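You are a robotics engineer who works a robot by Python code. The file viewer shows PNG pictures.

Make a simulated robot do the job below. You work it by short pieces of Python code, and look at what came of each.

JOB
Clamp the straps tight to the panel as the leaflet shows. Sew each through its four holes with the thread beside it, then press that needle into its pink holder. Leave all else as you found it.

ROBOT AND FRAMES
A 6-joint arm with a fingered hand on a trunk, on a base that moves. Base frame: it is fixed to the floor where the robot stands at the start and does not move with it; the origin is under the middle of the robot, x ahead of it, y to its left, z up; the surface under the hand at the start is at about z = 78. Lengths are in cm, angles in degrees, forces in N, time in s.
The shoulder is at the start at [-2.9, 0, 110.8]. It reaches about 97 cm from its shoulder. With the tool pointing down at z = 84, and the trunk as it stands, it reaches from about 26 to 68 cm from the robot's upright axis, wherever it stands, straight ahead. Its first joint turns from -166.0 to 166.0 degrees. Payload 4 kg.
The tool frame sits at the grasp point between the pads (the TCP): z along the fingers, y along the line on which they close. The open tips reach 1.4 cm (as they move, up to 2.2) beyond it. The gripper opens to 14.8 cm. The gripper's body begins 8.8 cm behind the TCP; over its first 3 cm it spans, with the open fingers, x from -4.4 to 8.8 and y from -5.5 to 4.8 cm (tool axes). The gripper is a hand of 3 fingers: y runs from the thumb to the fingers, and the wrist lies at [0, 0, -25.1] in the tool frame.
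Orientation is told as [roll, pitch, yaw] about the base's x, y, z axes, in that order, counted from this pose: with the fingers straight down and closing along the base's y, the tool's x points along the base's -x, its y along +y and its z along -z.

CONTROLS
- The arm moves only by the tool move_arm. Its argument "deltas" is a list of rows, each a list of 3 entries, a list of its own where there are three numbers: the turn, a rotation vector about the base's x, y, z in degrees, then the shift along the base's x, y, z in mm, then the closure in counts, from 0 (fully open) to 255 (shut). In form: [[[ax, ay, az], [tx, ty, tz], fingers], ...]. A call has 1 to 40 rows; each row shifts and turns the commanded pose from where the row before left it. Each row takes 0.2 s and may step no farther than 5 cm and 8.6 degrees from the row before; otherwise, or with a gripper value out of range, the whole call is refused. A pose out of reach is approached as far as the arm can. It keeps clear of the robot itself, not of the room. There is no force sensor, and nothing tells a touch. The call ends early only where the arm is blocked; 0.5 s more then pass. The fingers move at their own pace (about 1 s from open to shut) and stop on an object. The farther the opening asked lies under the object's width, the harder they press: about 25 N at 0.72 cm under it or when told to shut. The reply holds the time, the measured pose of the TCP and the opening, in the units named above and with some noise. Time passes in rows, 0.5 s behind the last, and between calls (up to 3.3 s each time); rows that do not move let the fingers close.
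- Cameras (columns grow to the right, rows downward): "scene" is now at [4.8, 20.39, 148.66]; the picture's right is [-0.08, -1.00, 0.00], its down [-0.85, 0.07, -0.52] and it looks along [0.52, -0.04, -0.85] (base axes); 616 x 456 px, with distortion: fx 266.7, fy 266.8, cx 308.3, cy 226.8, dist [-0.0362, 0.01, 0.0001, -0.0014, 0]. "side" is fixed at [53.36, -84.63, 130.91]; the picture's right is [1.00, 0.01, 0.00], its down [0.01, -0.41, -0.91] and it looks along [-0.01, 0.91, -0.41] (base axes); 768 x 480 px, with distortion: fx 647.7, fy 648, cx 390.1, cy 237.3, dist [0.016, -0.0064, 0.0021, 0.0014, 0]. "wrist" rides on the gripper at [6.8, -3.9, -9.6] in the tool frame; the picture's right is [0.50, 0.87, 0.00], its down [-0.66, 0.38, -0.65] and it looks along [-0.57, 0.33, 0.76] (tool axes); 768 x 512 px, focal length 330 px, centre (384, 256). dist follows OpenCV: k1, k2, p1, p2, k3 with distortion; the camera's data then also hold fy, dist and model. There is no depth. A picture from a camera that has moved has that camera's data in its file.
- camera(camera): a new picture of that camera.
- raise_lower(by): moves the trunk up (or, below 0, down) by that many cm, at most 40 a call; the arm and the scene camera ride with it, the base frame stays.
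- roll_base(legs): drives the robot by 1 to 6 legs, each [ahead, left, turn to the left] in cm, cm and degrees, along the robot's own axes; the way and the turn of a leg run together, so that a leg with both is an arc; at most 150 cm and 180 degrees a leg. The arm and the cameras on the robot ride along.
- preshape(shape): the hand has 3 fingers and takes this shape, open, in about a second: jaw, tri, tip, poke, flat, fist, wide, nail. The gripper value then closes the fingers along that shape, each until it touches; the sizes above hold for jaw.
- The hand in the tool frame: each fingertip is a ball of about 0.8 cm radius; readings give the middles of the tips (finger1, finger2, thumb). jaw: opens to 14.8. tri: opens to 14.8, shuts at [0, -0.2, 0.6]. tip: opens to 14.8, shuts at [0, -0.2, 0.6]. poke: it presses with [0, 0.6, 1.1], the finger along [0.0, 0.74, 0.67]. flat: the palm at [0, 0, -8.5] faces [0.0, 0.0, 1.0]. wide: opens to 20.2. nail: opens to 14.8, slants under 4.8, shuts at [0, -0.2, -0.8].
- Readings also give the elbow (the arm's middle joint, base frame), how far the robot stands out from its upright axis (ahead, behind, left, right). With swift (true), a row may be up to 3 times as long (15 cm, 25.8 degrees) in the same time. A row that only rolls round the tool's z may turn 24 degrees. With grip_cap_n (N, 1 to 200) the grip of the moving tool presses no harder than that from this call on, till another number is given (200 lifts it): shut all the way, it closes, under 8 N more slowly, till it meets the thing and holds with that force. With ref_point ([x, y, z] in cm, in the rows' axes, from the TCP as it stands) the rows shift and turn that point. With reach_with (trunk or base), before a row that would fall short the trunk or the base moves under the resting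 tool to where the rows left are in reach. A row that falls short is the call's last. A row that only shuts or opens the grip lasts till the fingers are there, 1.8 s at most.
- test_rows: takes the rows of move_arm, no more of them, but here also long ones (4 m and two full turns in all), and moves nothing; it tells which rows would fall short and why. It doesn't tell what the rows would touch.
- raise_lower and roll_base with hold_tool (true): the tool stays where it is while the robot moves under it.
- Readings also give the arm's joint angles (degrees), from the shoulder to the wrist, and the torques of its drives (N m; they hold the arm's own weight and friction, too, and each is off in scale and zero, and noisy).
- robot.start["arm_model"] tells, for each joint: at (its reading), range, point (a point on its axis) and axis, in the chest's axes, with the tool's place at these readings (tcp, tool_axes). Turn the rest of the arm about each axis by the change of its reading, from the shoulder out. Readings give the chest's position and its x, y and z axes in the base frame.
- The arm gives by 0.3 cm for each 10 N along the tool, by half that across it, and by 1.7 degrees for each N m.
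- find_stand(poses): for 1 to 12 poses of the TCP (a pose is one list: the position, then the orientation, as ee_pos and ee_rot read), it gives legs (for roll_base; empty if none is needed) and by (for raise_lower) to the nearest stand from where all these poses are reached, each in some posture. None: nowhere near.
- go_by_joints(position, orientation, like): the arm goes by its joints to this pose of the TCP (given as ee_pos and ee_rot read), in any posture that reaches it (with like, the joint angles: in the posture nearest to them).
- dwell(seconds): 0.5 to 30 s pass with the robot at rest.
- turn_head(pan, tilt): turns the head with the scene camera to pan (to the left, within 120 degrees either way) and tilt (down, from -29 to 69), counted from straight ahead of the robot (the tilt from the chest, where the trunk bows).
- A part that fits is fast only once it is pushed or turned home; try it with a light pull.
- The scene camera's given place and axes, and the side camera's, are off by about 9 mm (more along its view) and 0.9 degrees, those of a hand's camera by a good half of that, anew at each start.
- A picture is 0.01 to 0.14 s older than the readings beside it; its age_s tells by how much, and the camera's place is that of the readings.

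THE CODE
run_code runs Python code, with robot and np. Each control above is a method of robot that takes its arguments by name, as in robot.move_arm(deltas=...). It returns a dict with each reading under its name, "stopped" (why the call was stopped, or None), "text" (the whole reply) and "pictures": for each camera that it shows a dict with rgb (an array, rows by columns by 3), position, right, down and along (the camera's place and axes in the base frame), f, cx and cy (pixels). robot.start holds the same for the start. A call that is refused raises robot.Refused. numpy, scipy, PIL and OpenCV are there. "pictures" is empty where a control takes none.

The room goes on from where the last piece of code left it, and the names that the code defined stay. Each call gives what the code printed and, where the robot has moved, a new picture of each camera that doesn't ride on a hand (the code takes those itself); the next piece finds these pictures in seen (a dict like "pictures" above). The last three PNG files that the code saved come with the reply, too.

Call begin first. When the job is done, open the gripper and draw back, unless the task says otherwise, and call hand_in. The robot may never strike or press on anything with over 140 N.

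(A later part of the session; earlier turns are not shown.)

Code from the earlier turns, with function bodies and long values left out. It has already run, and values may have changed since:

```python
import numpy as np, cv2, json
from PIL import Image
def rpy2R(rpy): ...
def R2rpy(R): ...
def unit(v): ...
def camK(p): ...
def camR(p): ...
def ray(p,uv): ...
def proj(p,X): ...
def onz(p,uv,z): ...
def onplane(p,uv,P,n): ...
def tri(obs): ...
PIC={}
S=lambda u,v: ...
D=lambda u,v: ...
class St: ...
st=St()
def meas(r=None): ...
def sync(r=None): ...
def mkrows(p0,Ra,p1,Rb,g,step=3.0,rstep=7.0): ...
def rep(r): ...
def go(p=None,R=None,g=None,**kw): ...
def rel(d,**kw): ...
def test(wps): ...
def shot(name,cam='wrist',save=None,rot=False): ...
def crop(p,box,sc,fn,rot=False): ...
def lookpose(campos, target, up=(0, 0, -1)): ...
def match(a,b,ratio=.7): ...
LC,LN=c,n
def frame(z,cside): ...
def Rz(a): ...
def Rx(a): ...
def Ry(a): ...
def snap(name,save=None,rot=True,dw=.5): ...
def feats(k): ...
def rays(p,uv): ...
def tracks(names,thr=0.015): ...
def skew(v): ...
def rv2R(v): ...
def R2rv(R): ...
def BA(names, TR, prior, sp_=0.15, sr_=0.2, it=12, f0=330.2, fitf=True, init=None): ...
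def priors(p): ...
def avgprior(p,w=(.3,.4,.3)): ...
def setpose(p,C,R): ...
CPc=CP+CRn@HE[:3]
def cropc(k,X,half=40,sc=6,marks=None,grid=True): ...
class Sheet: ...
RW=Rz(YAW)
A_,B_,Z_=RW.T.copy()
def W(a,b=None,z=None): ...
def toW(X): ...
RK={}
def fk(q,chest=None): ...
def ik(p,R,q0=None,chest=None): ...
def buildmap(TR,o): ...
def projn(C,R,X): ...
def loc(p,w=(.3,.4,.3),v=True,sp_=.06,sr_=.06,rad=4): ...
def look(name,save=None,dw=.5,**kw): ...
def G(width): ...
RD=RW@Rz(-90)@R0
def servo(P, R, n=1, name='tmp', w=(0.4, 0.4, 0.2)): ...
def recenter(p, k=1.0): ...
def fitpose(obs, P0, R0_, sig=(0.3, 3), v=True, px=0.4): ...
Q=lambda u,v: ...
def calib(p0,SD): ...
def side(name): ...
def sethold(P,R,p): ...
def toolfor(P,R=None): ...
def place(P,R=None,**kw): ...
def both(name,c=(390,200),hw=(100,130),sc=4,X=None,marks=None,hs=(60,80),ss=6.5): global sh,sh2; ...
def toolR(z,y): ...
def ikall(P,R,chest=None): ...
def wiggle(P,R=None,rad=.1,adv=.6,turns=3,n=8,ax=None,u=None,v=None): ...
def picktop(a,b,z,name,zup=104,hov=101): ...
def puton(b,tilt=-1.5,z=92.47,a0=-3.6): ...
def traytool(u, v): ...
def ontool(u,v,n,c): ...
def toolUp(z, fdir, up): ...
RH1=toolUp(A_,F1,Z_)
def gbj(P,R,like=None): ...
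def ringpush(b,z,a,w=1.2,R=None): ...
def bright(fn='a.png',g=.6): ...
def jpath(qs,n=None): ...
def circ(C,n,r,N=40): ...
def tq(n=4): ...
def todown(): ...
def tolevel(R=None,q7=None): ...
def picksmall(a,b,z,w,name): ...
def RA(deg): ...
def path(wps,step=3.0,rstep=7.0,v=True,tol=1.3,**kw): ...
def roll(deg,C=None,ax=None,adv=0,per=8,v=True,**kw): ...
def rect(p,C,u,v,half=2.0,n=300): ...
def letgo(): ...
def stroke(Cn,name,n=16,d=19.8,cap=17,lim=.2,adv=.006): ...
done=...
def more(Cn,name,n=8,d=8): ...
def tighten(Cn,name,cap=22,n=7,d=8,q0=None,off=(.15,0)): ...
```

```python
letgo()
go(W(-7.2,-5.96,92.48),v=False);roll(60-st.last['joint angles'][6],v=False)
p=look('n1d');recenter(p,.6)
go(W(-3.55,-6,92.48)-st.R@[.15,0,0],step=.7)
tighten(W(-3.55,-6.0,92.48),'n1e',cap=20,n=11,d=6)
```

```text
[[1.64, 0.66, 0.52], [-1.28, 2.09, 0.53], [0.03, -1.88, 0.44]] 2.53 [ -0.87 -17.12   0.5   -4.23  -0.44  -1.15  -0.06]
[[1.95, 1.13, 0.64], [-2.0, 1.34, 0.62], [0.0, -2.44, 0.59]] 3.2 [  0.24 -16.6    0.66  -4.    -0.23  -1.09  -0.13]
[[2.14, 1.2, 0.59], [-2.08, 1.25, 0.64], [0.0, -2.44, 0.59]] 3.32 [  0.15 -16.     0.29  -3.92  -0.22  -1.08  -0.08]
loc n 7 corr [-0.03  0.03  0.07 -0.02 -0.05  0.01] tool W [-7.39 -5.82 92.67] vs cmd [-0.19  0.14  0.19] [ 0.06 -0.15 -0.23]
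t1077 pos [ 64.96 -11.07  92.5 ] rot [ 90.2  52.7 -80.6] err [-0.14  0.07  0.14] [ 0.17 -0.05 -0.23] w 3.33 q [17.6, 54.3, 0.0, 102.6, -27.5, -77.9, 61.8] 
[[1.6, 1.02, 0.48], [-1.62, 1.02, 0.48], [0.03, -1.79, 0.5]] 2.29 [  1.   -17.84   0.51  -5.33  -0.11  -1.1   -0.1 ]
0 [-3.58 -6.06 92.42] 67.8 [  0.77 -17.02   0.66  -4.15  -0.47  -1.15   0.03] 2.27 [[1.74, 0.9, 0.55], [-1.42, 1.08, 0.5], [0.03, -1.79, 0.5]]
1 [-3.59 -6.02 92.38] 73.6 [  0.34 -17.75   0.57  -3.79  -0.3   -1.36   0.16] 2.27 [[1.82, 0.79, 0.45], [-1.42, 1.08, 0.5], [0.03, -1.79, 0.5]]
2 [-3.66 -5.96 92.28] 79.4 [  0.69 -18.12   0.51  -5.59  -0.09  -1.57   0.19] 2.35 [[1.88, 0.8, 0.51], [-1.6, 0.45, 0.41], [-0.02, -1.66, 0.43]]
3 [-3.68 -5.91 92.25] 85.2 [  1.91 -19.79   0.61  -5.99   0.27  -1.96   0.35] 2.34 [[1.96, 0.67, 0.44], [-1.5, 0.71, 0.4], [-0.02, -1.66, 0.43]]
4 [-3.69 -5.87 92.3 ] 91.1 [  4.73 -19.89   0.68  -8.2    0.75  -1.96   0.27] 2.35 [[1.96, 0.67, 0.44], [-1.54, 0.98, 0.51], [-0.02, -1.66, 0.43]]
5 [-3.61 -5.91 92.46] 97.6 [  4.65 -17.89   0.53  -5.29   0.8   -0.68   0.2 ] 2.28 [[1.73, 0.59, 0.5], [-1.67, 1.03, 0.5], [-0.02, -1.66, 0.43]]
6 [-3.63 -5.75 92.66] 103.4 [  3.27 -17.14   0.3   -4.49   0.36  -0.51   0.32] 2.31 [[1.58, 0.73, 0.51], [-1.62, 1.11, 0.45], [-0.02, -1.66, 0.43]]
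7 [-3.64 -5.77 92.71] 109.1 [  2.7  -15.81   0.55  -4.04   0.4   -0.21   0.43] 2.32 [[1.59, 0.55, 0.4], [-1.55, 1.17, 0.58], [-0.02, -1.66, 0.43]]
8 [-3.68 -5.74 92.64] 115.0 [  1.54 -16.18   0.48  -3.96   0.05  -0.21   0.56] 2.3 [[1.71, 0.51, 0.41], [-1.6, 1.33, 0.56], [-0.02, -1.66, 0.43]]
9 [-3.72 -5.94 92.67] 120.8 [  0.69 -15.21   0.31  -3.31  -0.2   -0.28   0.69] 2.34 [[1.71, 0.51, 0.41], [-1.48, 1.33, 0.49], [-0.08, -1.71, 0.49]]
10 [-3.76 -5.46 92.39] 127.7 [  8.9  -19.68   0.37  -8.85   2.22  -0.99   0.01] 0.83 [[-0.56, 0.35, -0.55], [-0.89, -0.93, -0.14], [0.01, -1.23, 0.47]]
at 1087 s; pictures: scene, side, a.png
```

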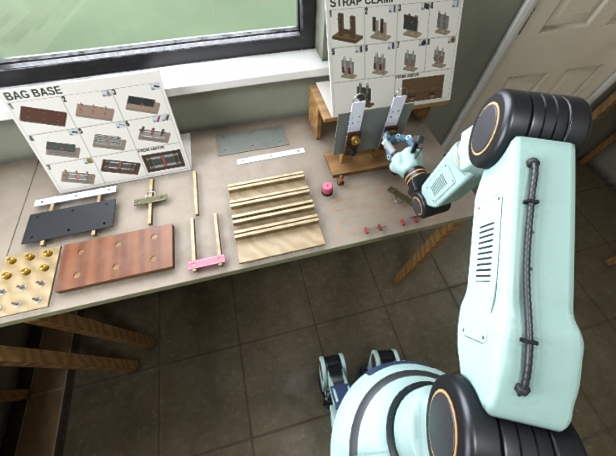

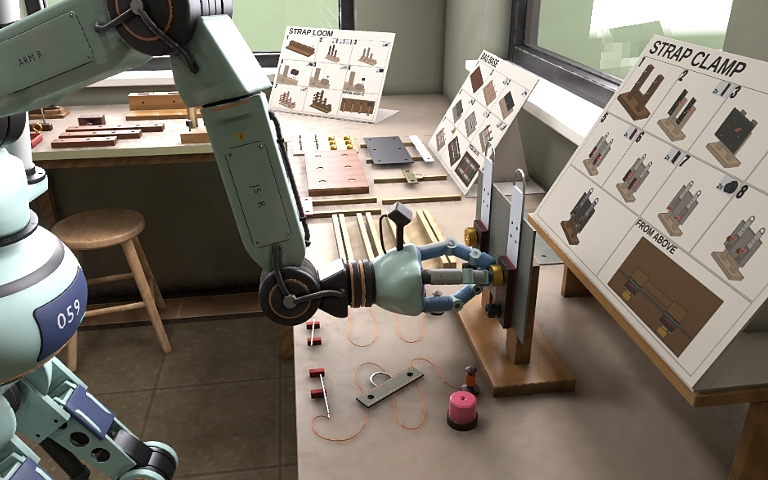

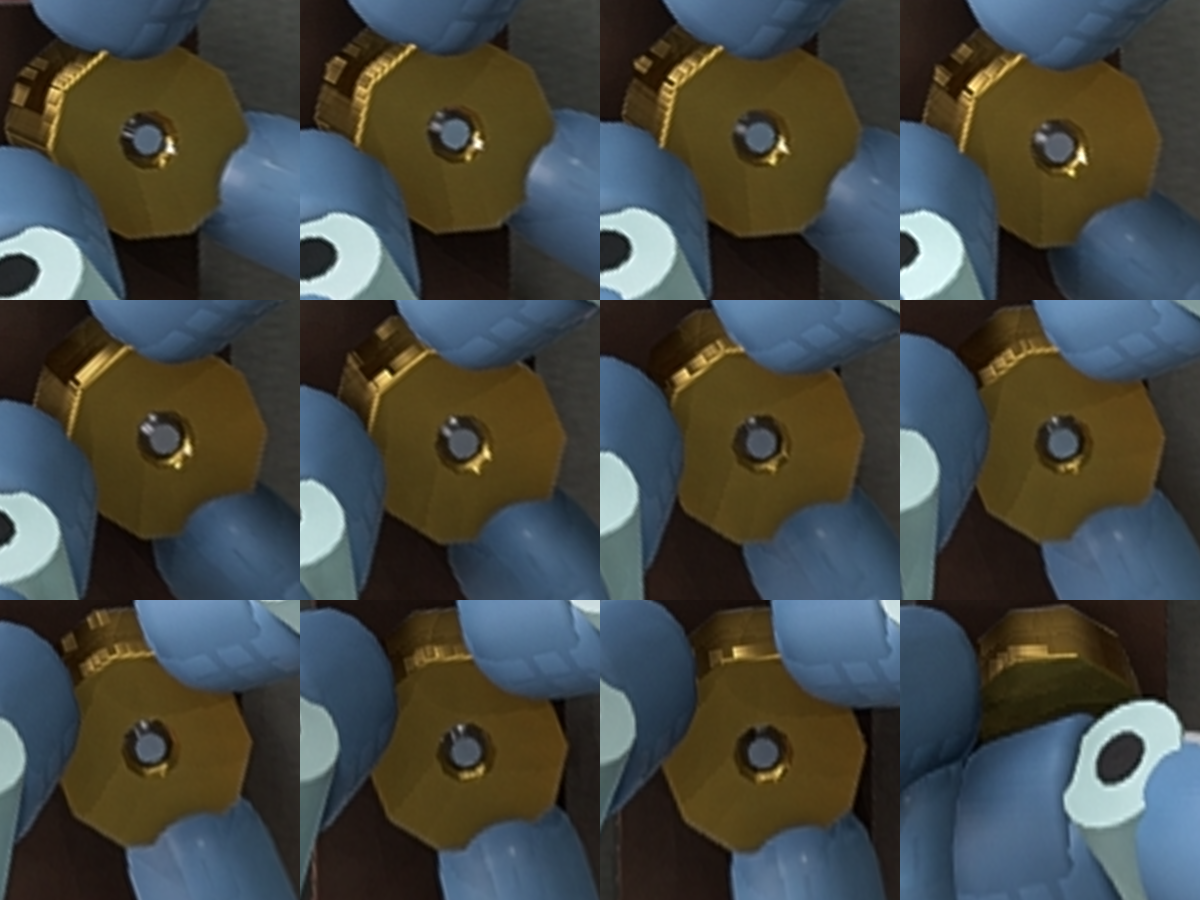

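```python
letgo()
go(W(-14,-2,97),RH1,g=G(8))
p=look('c1');Image.fromarray(p['rgb']).resize((1536,1024),Image.LANCZOS).save('a.png')
print([k for k in PIC.keys()][:60])
```

```text
[[0.65, 0.51, -0.2], [-1.68, 0.52, 0.52], [-0.01, -1.91, 0.53]] 2.36 [  1.6  -22.32   0.43 -13.79   1.04  -2.16  -0.19]
[[2.27, 1.3, 0.53], [-2.07, 1.17, 0.6], [0.04, -2.4, 0.64]] 3.18 [  0.75 -17.31   0.6   -4.9   -0.1   -1.1   -0.11]
[[2.24, 1.15, 0.59], [-2.07, 1.17, 0.6], [0.04, -2.4, 0.64]] 3.17 [  0.9  -17.15   0.67  -4.53  -0.18  -1.08  -0.12]
t1094 pos [53.78 -8.86 96.97] rot [ 89.3  60.2 -81.3] err [-0.34 -0.02 -0.03] [ 0.14  0.38 -0.24] w 7.91 q [19.8, 42.8, 0.0, 127.2, -29.0, -89.3, 63.6] 
loc n 16 corr [-0.03 -0.   -0.05  0.07  0.06 -0.03] tool W [-14.21  -1.95  96.94] vs cmd [-0.21  0.05 -0.06] [ 0.19  0.2  -0.19]
['w0', 's0', 'd0', 'L1', 'L2', 'L3', 'l_c7', 'l_top', 'l_c6', 'l_c2', 'l_fin', 'V0', 'V1', 'V2', 'V3', 'V4', 'V5', 'V6', 'V7', 'V8', 'V9', 'h_jaw190', 'hs_jaw190', 'h_jaw255', 'hs_jaw255', 'h_tip190', 'hs_tip190', 'h_tip255', 'hs_tip255', 'h_nail190', 'hs_nail190', 'h_nail255', 'hs_nail255', 'b2a', 'b2b', 'b2c', 'b2d', 'b2e', 'b2f', 'b2fs', 'b2g', 'b2gs', 'b2h', 'b2hs', 'pre', 'post', 'b2i', 'b2is', 'b2j', 'b2js', 'b2k', 'b2ks', 'b2l', 'b2ls', 'b2m', 'b2ms', 'b1a', 'b1b', 'b1f', 'b1fs']
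at 1095 s; pictures: scene, side, a.png
```

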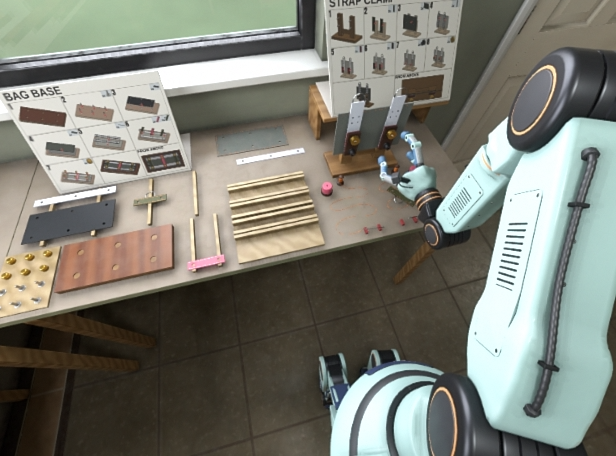

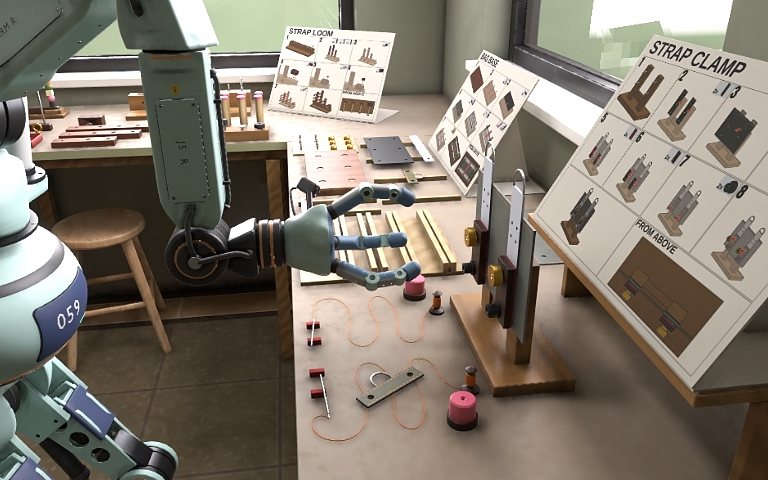

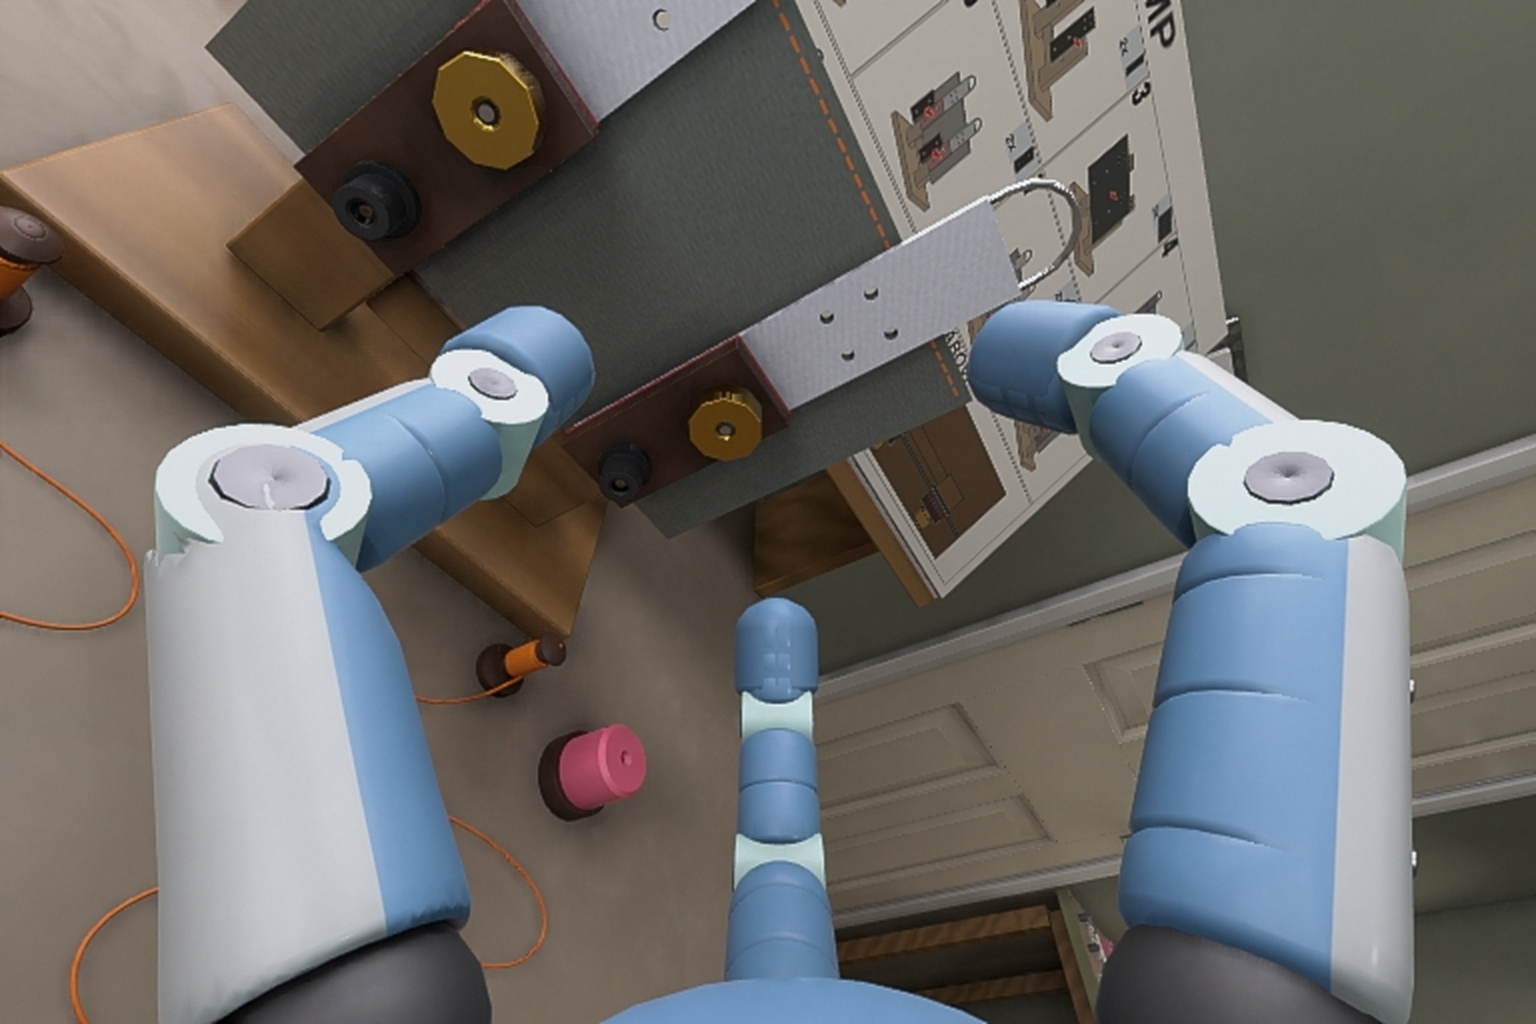

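```python
Image.fromarray(np.hstack([cv2.resize(PIC[k]['rgb'],None,fx=1.3,fy=1.3,interpolation=cv2.INTER_CUBIC) for k in ['l_fin','l_top']])).save('a.png')
Image.fromarray(np.vstack([np.hstack([PIC[k]['rgb'] for k in ['V1','V2']]),np.hstack([PIC[k]['rgb'] for k in ['V3','V4']])])).save('b.png')
```

```text
at 1095 s; pictures: a.png, b.png
```

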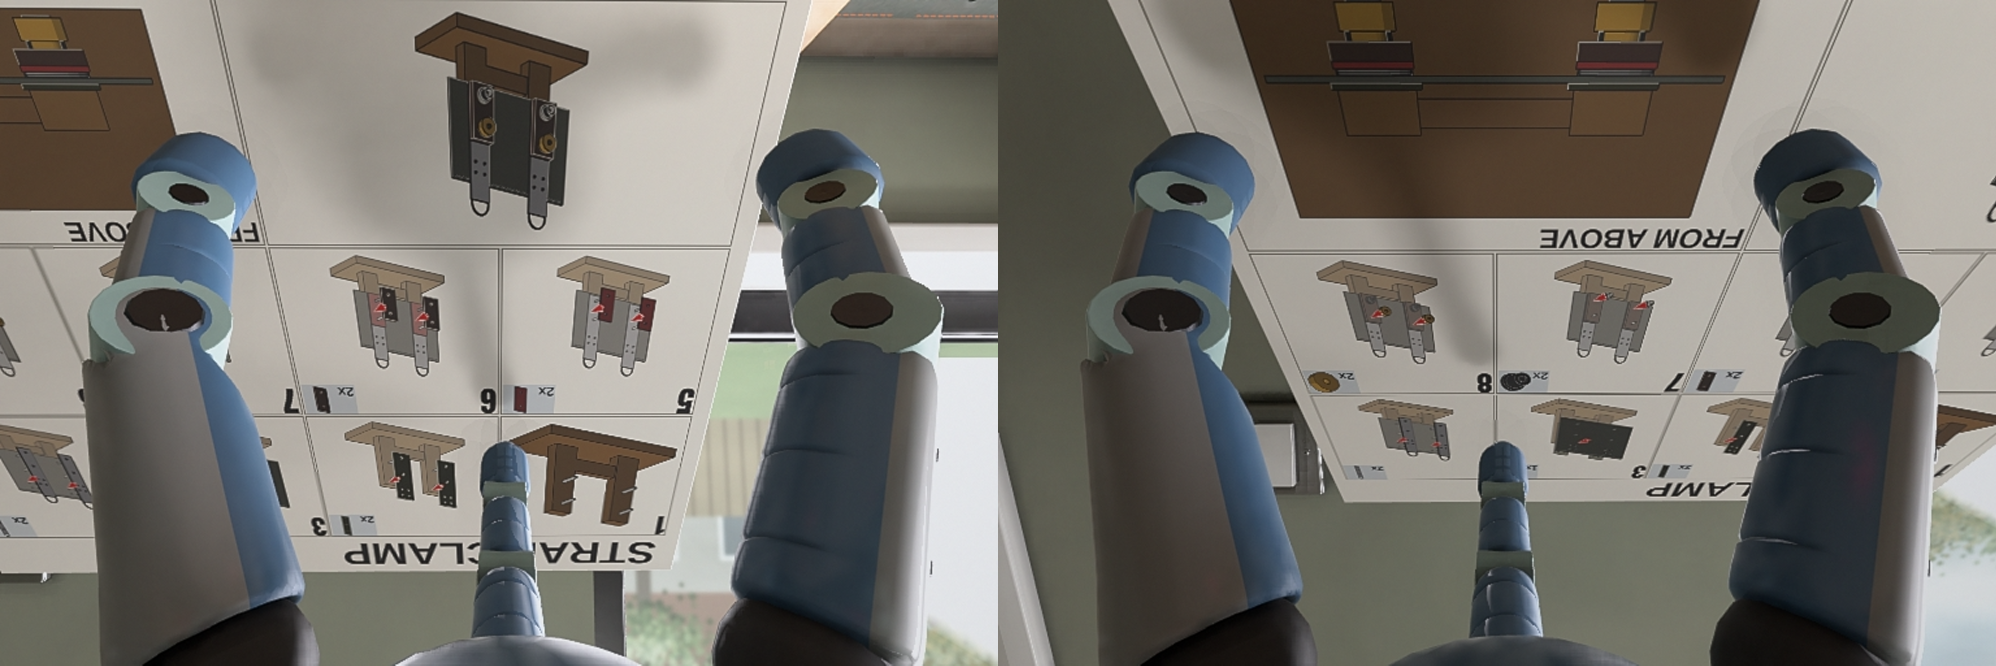

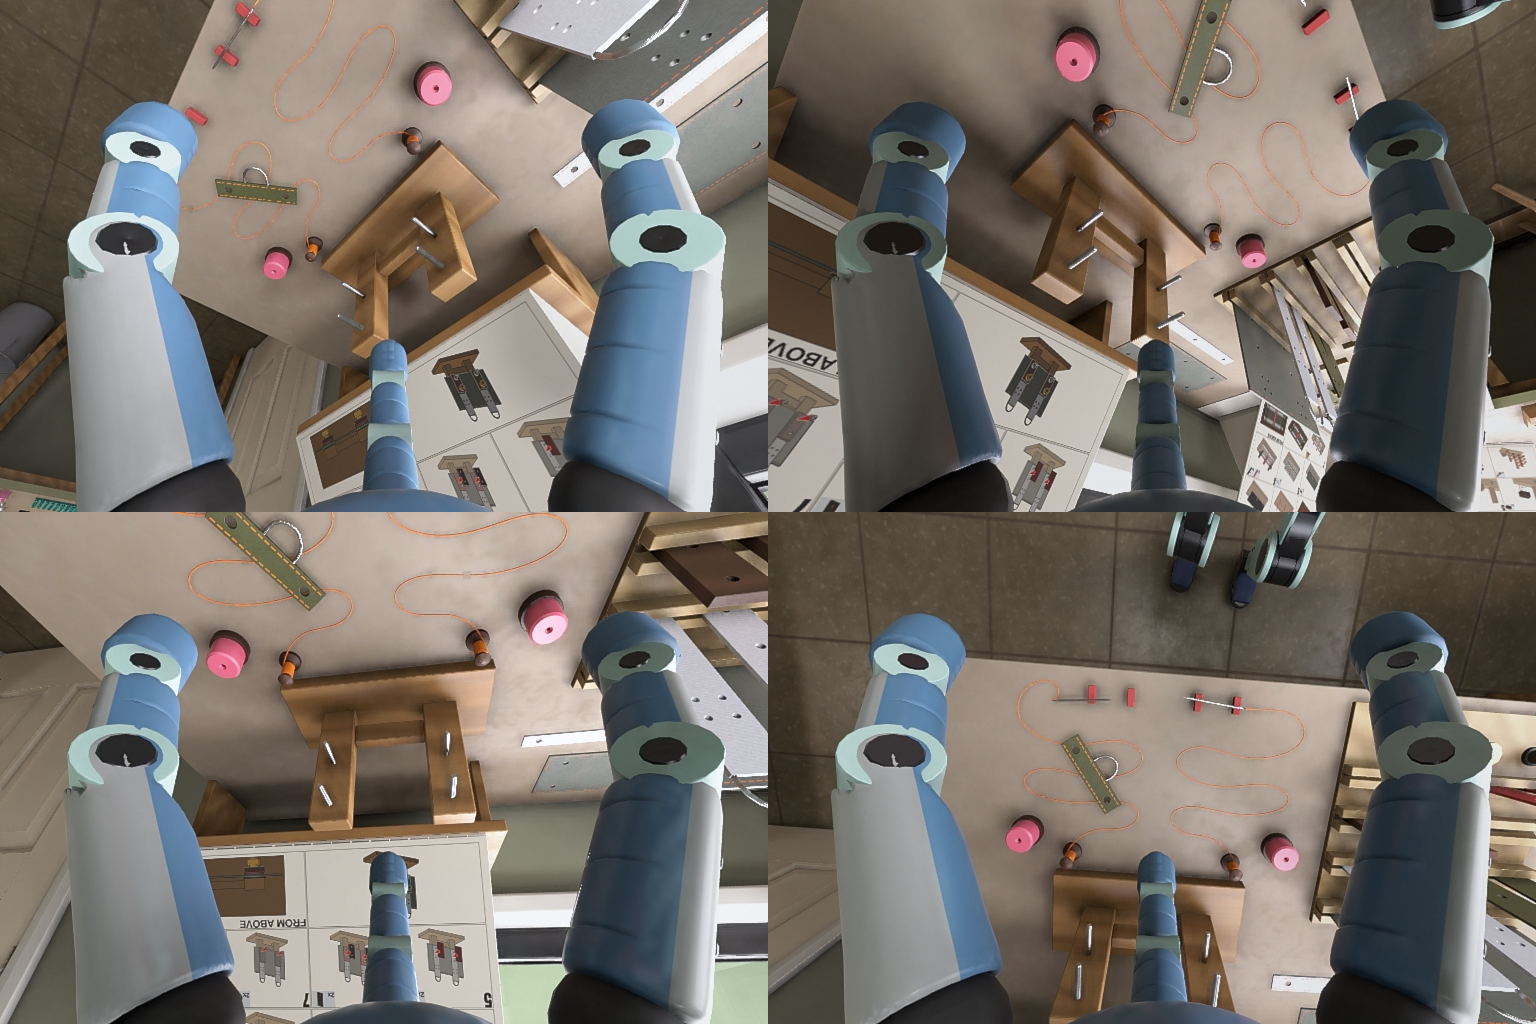

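```python
print(RK.keys());print(np.round(toW(LC),2),np.round(RW.T@LN,3))
```

```text
dict_keys(['b1_TR', 'b1_h', 'b1_s1', 'b1_s2', 'b1_s3', 'b1_s4', 'b2_TL', 'b2_TR', 'b2_h', 'b2_s1', 'b2_s2', 'b2_s3', 'b2_s4', 's1_TL', 's1_TR', 's1_h', 's1_s1', 's1_s2', 's1_s3', 's1_s4', 's2_TL', 's2_TR', 's2_h', 's2_s1', 's2_s2', 's2_s3', 's2_s4', 'j1_TL', 'j1_TR', 'j1_h', 'j2_TL', 'j2_TR', 'j2_h', 'r1_TR', 'r1_h', 'r2_TL', 'r2_TR', 'r2_h', 'p_TL', 'p_TR', 'p_s1', 'p_s2', 'p_s3', 'p_s4', 'p_s6', 'cap1', 'cap2', 'nut1', 'nut2', 'holR', 'spR', 'tabh1', 'tabh2', 'tabc1', 'tabc2', 'tabc3', 'tabc4', 'ring', 'nLtip', 'spL', 'holL', 'nLeye', 'nLtip2'])
[ 17.54  -7.65 110.24] [-0.87 -0.    0.49]
at 1095 s; pictures: none, as the robot has not moved
```

```python
go(g=G(10),v=False)
ims=[]
for b in (-6,6):
    for (db,dz) in ((0,0),(3.5,3)):
        # keep the level hand; put the camera in front of the holes
        C=W(-16,b+db,98.4+dz)
        P=C-RH1@CPc
        print(np.round(toW(P),1))
        go(P,RH1,v=False);p=look('H%d_%d'%(b,db));ims.append(cropc(p,W(-.8,b,98.4),(60,60),6,marks=[W(-.82,b+s*.9,z) for s in(-1,1) for z in (97.48,99.28)]))
S=Sheet(ims,'a.png',cols=2)
```

```text
[ -6.1 -13.1  94.5]
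loc n 15 corr [ 0.01  0.02 -0.01  0.01  0.01  0.01] tool W [ -6.2  -13.03  94.61] vs cmd [-0.08  0.1   0.11] [ 0.16  0.16 -0.17]
[-6.1 -9.6 97.5]
loc n 12 corr [-0.    0.03 -0.04 -0.01  0.02  0.02] tool W [-6.2  -9.53 97.48] vs cmd [-0.09  0.1  -0.01] [ 0.21  0.18 -0.16]
[-6.1 -1.1 94.5]
loc n 7 corr [ 0.01 -0.02 -0.02  0.01  0.01 -0.  ] tool W [-6.18 -1.   94.49] vs cmd [-0.07  0.13  0.  ] [ 0.18  0.18 -0.17]
[-6.1  2.4 97.5]
loc n 13 corr [ 0.01  0.03 -0.02  0.01  0.02  0.03] tool W [-6.18  2.49 97.47] vs cmd [-0.07  0.11 -0.02] [ 0.22  0.17 -0.25]
at 1102 s; pictures: scene, side, a.png
```

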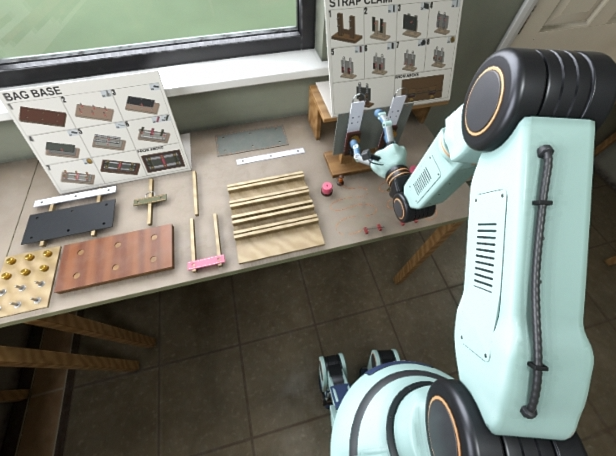

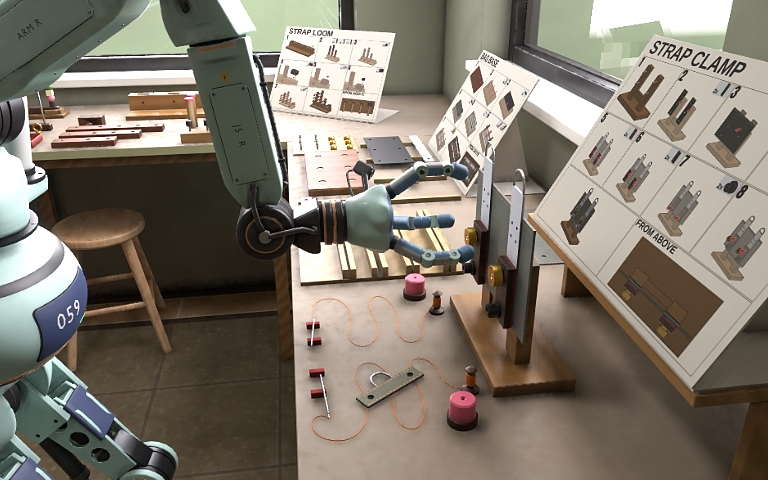

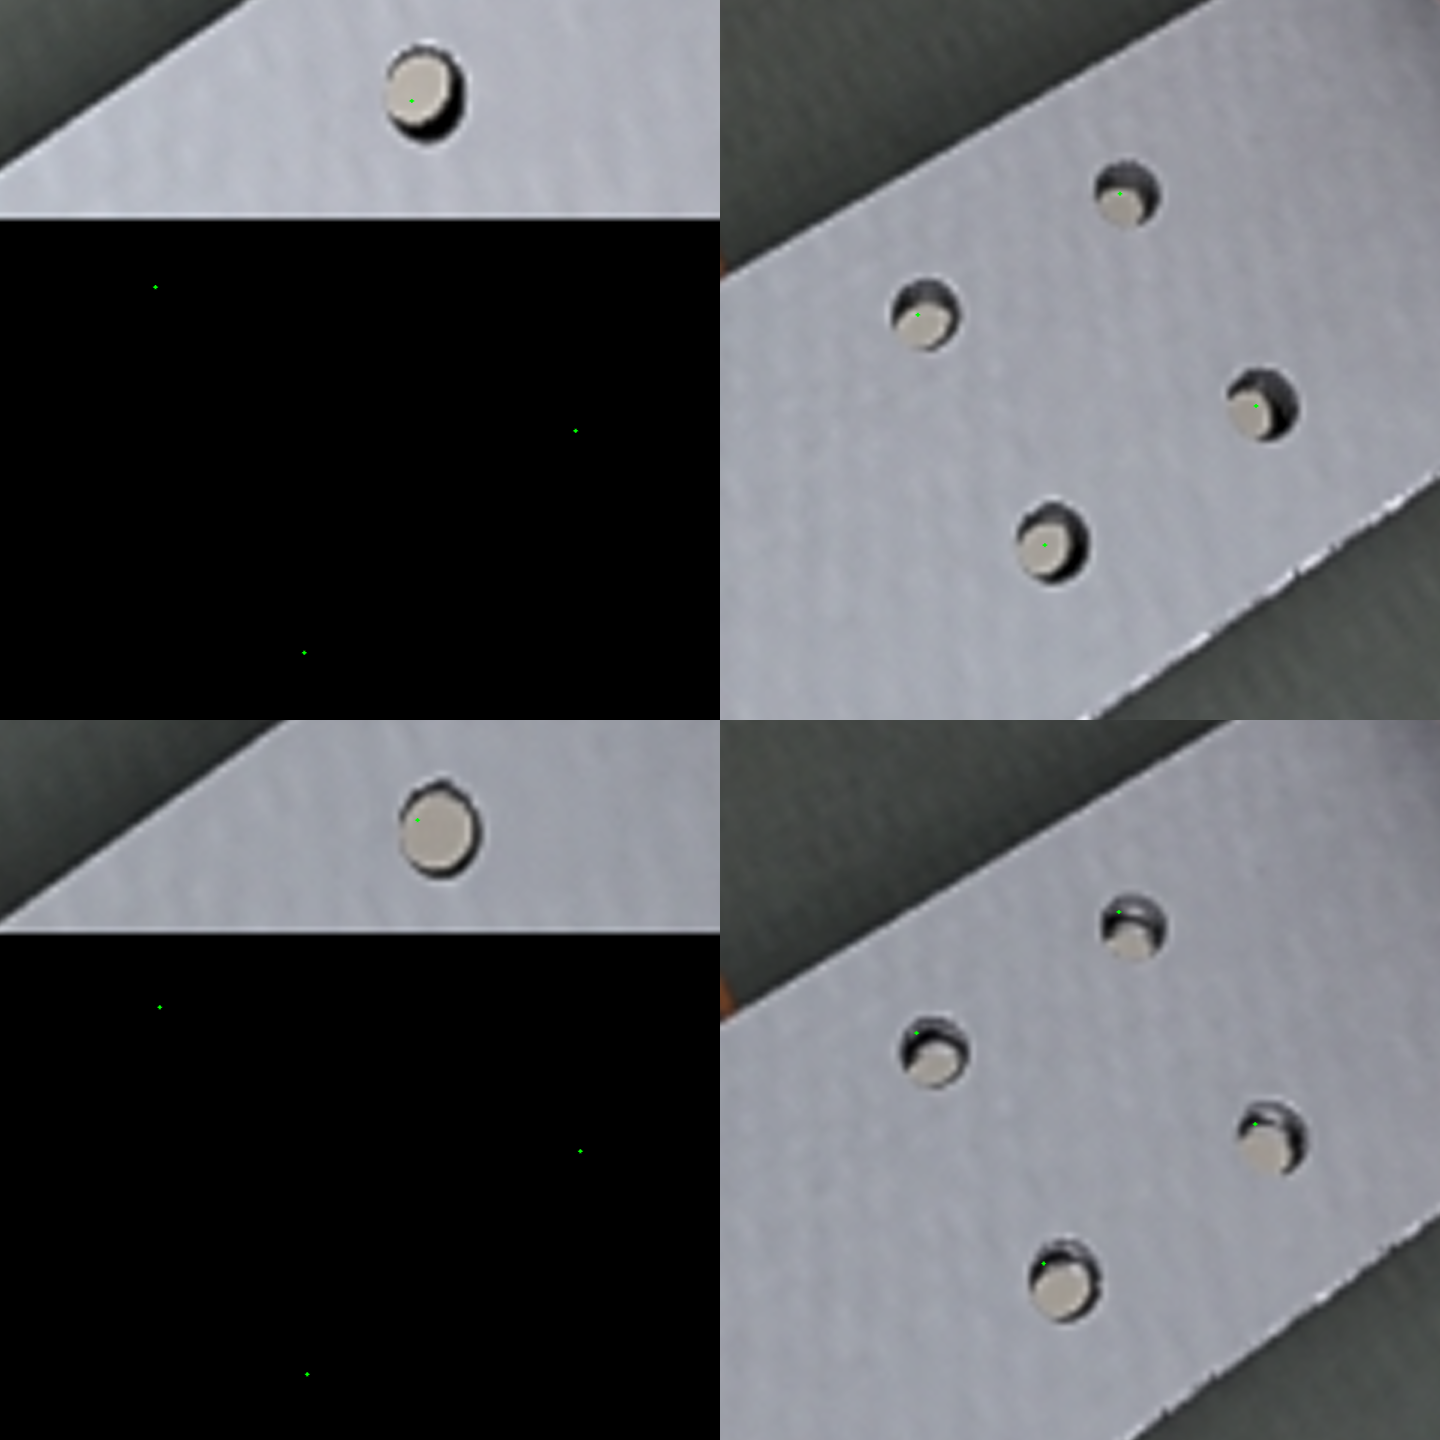

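```python
for nm,pts in (('R',[(426,93),(1127,194),(926,315),(1263,405),(1053,543)]),('L',[(440,829),(1134,927),(934,1052),(1273,1138),(1066,1280)])):
    for x,y in pts:
        p,uv=S(x,y);print(nm,np.round(toW(onplane(p,uv,W(-.82,0,0),A_)),2))
print(toW(S.tri([(426,93),(1263,405)])[0]) if False else '')
for pr in ([(426,93),(1263,405)],[(440,829),(1273,1138)]):
    X,e=tri([S(*q) for q in pr]);print(np.round(toW(X),2),e)
# hole diameter
p,uv1=S(1016,543);p,uv2=S(1090,543);print(np.linalg.norm(onplane(p,uv1,W(-.82,0,0),A_)-onplane(p,uv2,W(-.82,0,0),A_)))
```

```text
R [-0.82 -6.89 97.38]
R [-0.82 -6.87 97.43]
R [-0.82 -6.86 99.23]
R [-0.82 -5.08 97.43]
R [-0.82 -5.08 99.22]
L [-0.82  5.21 97.38]
L [-0.82  5.26 97.44]
L [-0.82  5.29 99.23]
L [-0.82  7.05 97.42]
L [-0.82  7.07 99.2 ]

[ 3.64 -6.52 96.64] [array([-14.1,  -9.4]), array([12.4,  6.9])]
[ 3.38  5.64 96.7 ] [array([-14.7, -10.4]), array([12.8,  7.6])]
0.5143726430532521
at 1102 s; pictures: none, as the robot has not moved
```

```python
HOLE={'R':{'lo':(-6.87,97.42),'uo':(-6.86,99.22),'li':(-5.08,97.42),'ui':(-5.08,99.22)},'L':{'li':(5.25,97.42),'ui':(5.28,99.22),'lo':(7.05,97.42),'uo':(7.07,99.21)}}
go(W(-14,4,97),RH1,v=False)
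todown()
go(g=G(8),v=False)
ims=[]
for i,(da,db,ang) in enumerate([(0,0,0),(0,0,100),(0,0,-100)]):
    R=Rz(ang)@RD
    P=W(-26,5.6,84)
    path([(P+[0,0,6],R),(P,R)],v=False);p=look('NL%d'%i);ims.append(cropc(p,W(-26,5.6,78.9),(130,110),3.4))
    go(P+[0,0,6],v=False)
S=Sheet(ims,'a.png',cols=2)
```

```text
t1109 pos [ 40.36  24.32 100.05] rot [ -0.1   0.3 -80.6] err [-0.06 -0.03  0.05] [ 0.28  0.15 -0.15] w 9.94 q [-29.6, 20.8, 0.0, 97.1, -4.7, 54.9, 22.6] 
loc n 12 corr [-0.03  0.03 -0.01  0.06  0.04 -0.05] tool W [-26.01   5.65  83.98] vs cmd [-0.01  0.05 -0.02] [ 0.25  0.05 -0.17]
loc n 0 corr [0. 0. 0. 0. 0. 0.] tool W [-26.    5.7  84. ] vs cmd [0.  0.1 0. ] [ 0.11 -0.23  0.05]
t1122 pos [41.02 -3.31 90.02] rot [-0.1  0.4 78.7] err [-0.    0.02  6.02] [  -0.28   -0.38 -100.85] w 7.96 q [3.8, 22.7, 0.0, 112.8, 0.1, 35.8, -172.6] 
t: 1121.7
ee_pos: [41.02, -3.31, 90.02]
ee_rot: [-0.1, 0.4, 78.7]
grip_width: 7.96
shape: jaw
fingertips: [[4.07, 2.39, 0.6], [-4.06, 2.36, 0.63], [0.09, -4.81, 0.57]]
joint angles: [3.8, 22.7, 0.0, 112.8, 0.1, 35.8, -172.6]
joint torques: [-0.12, -13.46, 0.43, -7.54, -0.31, 0.0, -0.08]
elbow: [17.28, -1.29, 140.81]
out of reach, approached as far as the arm can: row 9 (row 9: joint 6 at its end (1 is at the shoulder); short by 0.1 cm and 4.0 degrees)
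joints allow a turn about the tool's z of: [340.0, 0.0]
trunk travel left (down, up): [-25.9, 5.8]
robot x, y, heading: [-2.22, -0.09, -0.0]
stands out: [51.0, 28.8, 34.0, 26.0]
chest position: [-7.91, 0.07, 111.3]
chest axes: [[0.9891, -0.0015, -0.1474], [0.0015, 1.0, 0.0001], [0.1474, -0.0003, 0.9891]]
head pan, tilt: [-4.6, 58.6]
Traceback (most recent call last):
  File "code128", line 9, in <module>
    path([(P+[0,0,6],R),(P,R)],v=False);p=look('NL%d'%i);ims.append(cropc(p,W(-26,5.6,78.9),(130,110),3.4))
    ~~~~^^^^^^^^^^^^^^^^^^^^^^^^^^^^^^^
  File "code90", line 16, in path
    rep(r); print(r['text']); sync(); raise RuntimeError('stopped/short '+str(r['stopped']))
                                      ^^^^^^^^^^^^^^^^^^^^^^^^^^^^^^^^^^^^^^^^^^^^^^^^^^^^^^
RuntimeError: stopped/short None
at 1122 s; pictures: scene, side
```

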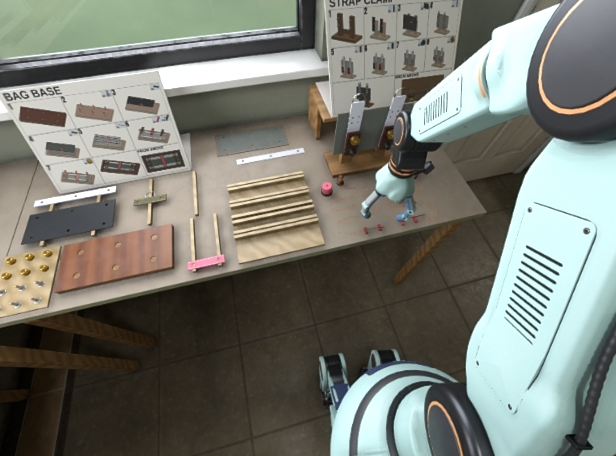

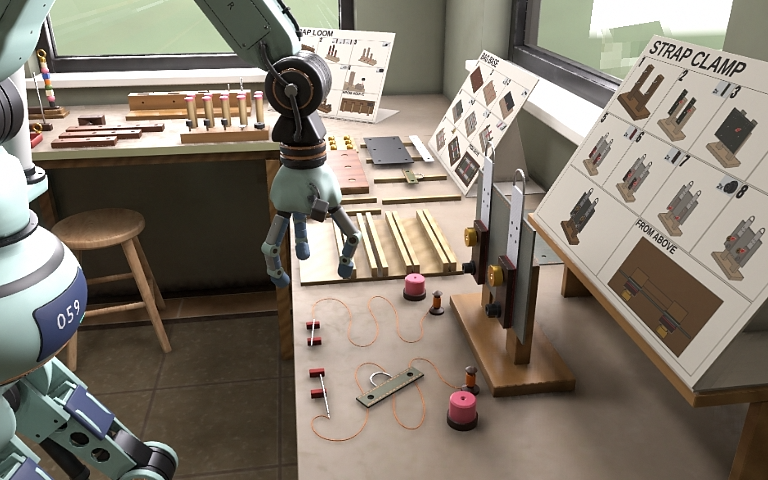

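```python
def yawto(ang,P=None):
    # down-pointing hand: roll to Rz(ang)@RD without crossing the joint limit
    cur=np.degrees(R2rv(st.R@RD.T)[2]);q7=st.last['joint angles'][6]
    d=(ang-cur+180)%360-180
    if abs(q7-d)>170: d-=360*np.sign(d)
    if abs(d)>.5: roll(d,ax=Z_,v=False)
    go(P,Rz(ang)@RD,v=False)
P=W(-26,5.6,84)
yawto(-100);go(P,v=False);p=look('NL2');ims.append(cropc(p,W(-26,5.6,78.9),(130,110),3.4))
S=Sheet(ims,'a.png',cols=2)
go(P+[0,0,6],v=False)
ims2=[]
for i,ang in enumerate([-100,0,100]):
    P=W(-25,-10,84);go(P+[0,0,4],v=False);yawto(ang);go(P,v=False);p=look('NR%d'%i);ims2.append(cropc(p,W(-25,-10,78.7),(130,110),3.4))
go(P+[0,0,6],v=False)
S2=Sheet(ims2,'b.png',cols=2)
```

```text
loc n 0 corr [0. 0. 0. 0. 0. 0.] tool W [-26.     5.72  83.95] vs cmd [ 0.    0.12 -0.05] [ 0.01 -0.3   0.  ]
loc n 0 corr [0. 0. 0. 0. 0. 0.] tool W [-24.92 -10.04  83.96] vs cmd [ 0.08 -0.04 -0.04] [-0.15 -0.2   0.  ]
loc n 9 corr [ 0.01  0.04 -0.03  0.11 -0.04 -0.03] tool W [-24.93  -9.86  83.89] vs cmd [ 0.07  0.14 -0.11] [ 0.09 -0.12 -0.19]
loc n 3 corr [ 0.02 -0.01 -0.01 -0.03 -0.05 -0.03] tool W [-24.89  -9.99  84.02] vs cmd [0.11 0.01 0.02] [-0.1   0.04 -0.17]
at 1146 s; pictures: scene, side, a.png, b.png
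```

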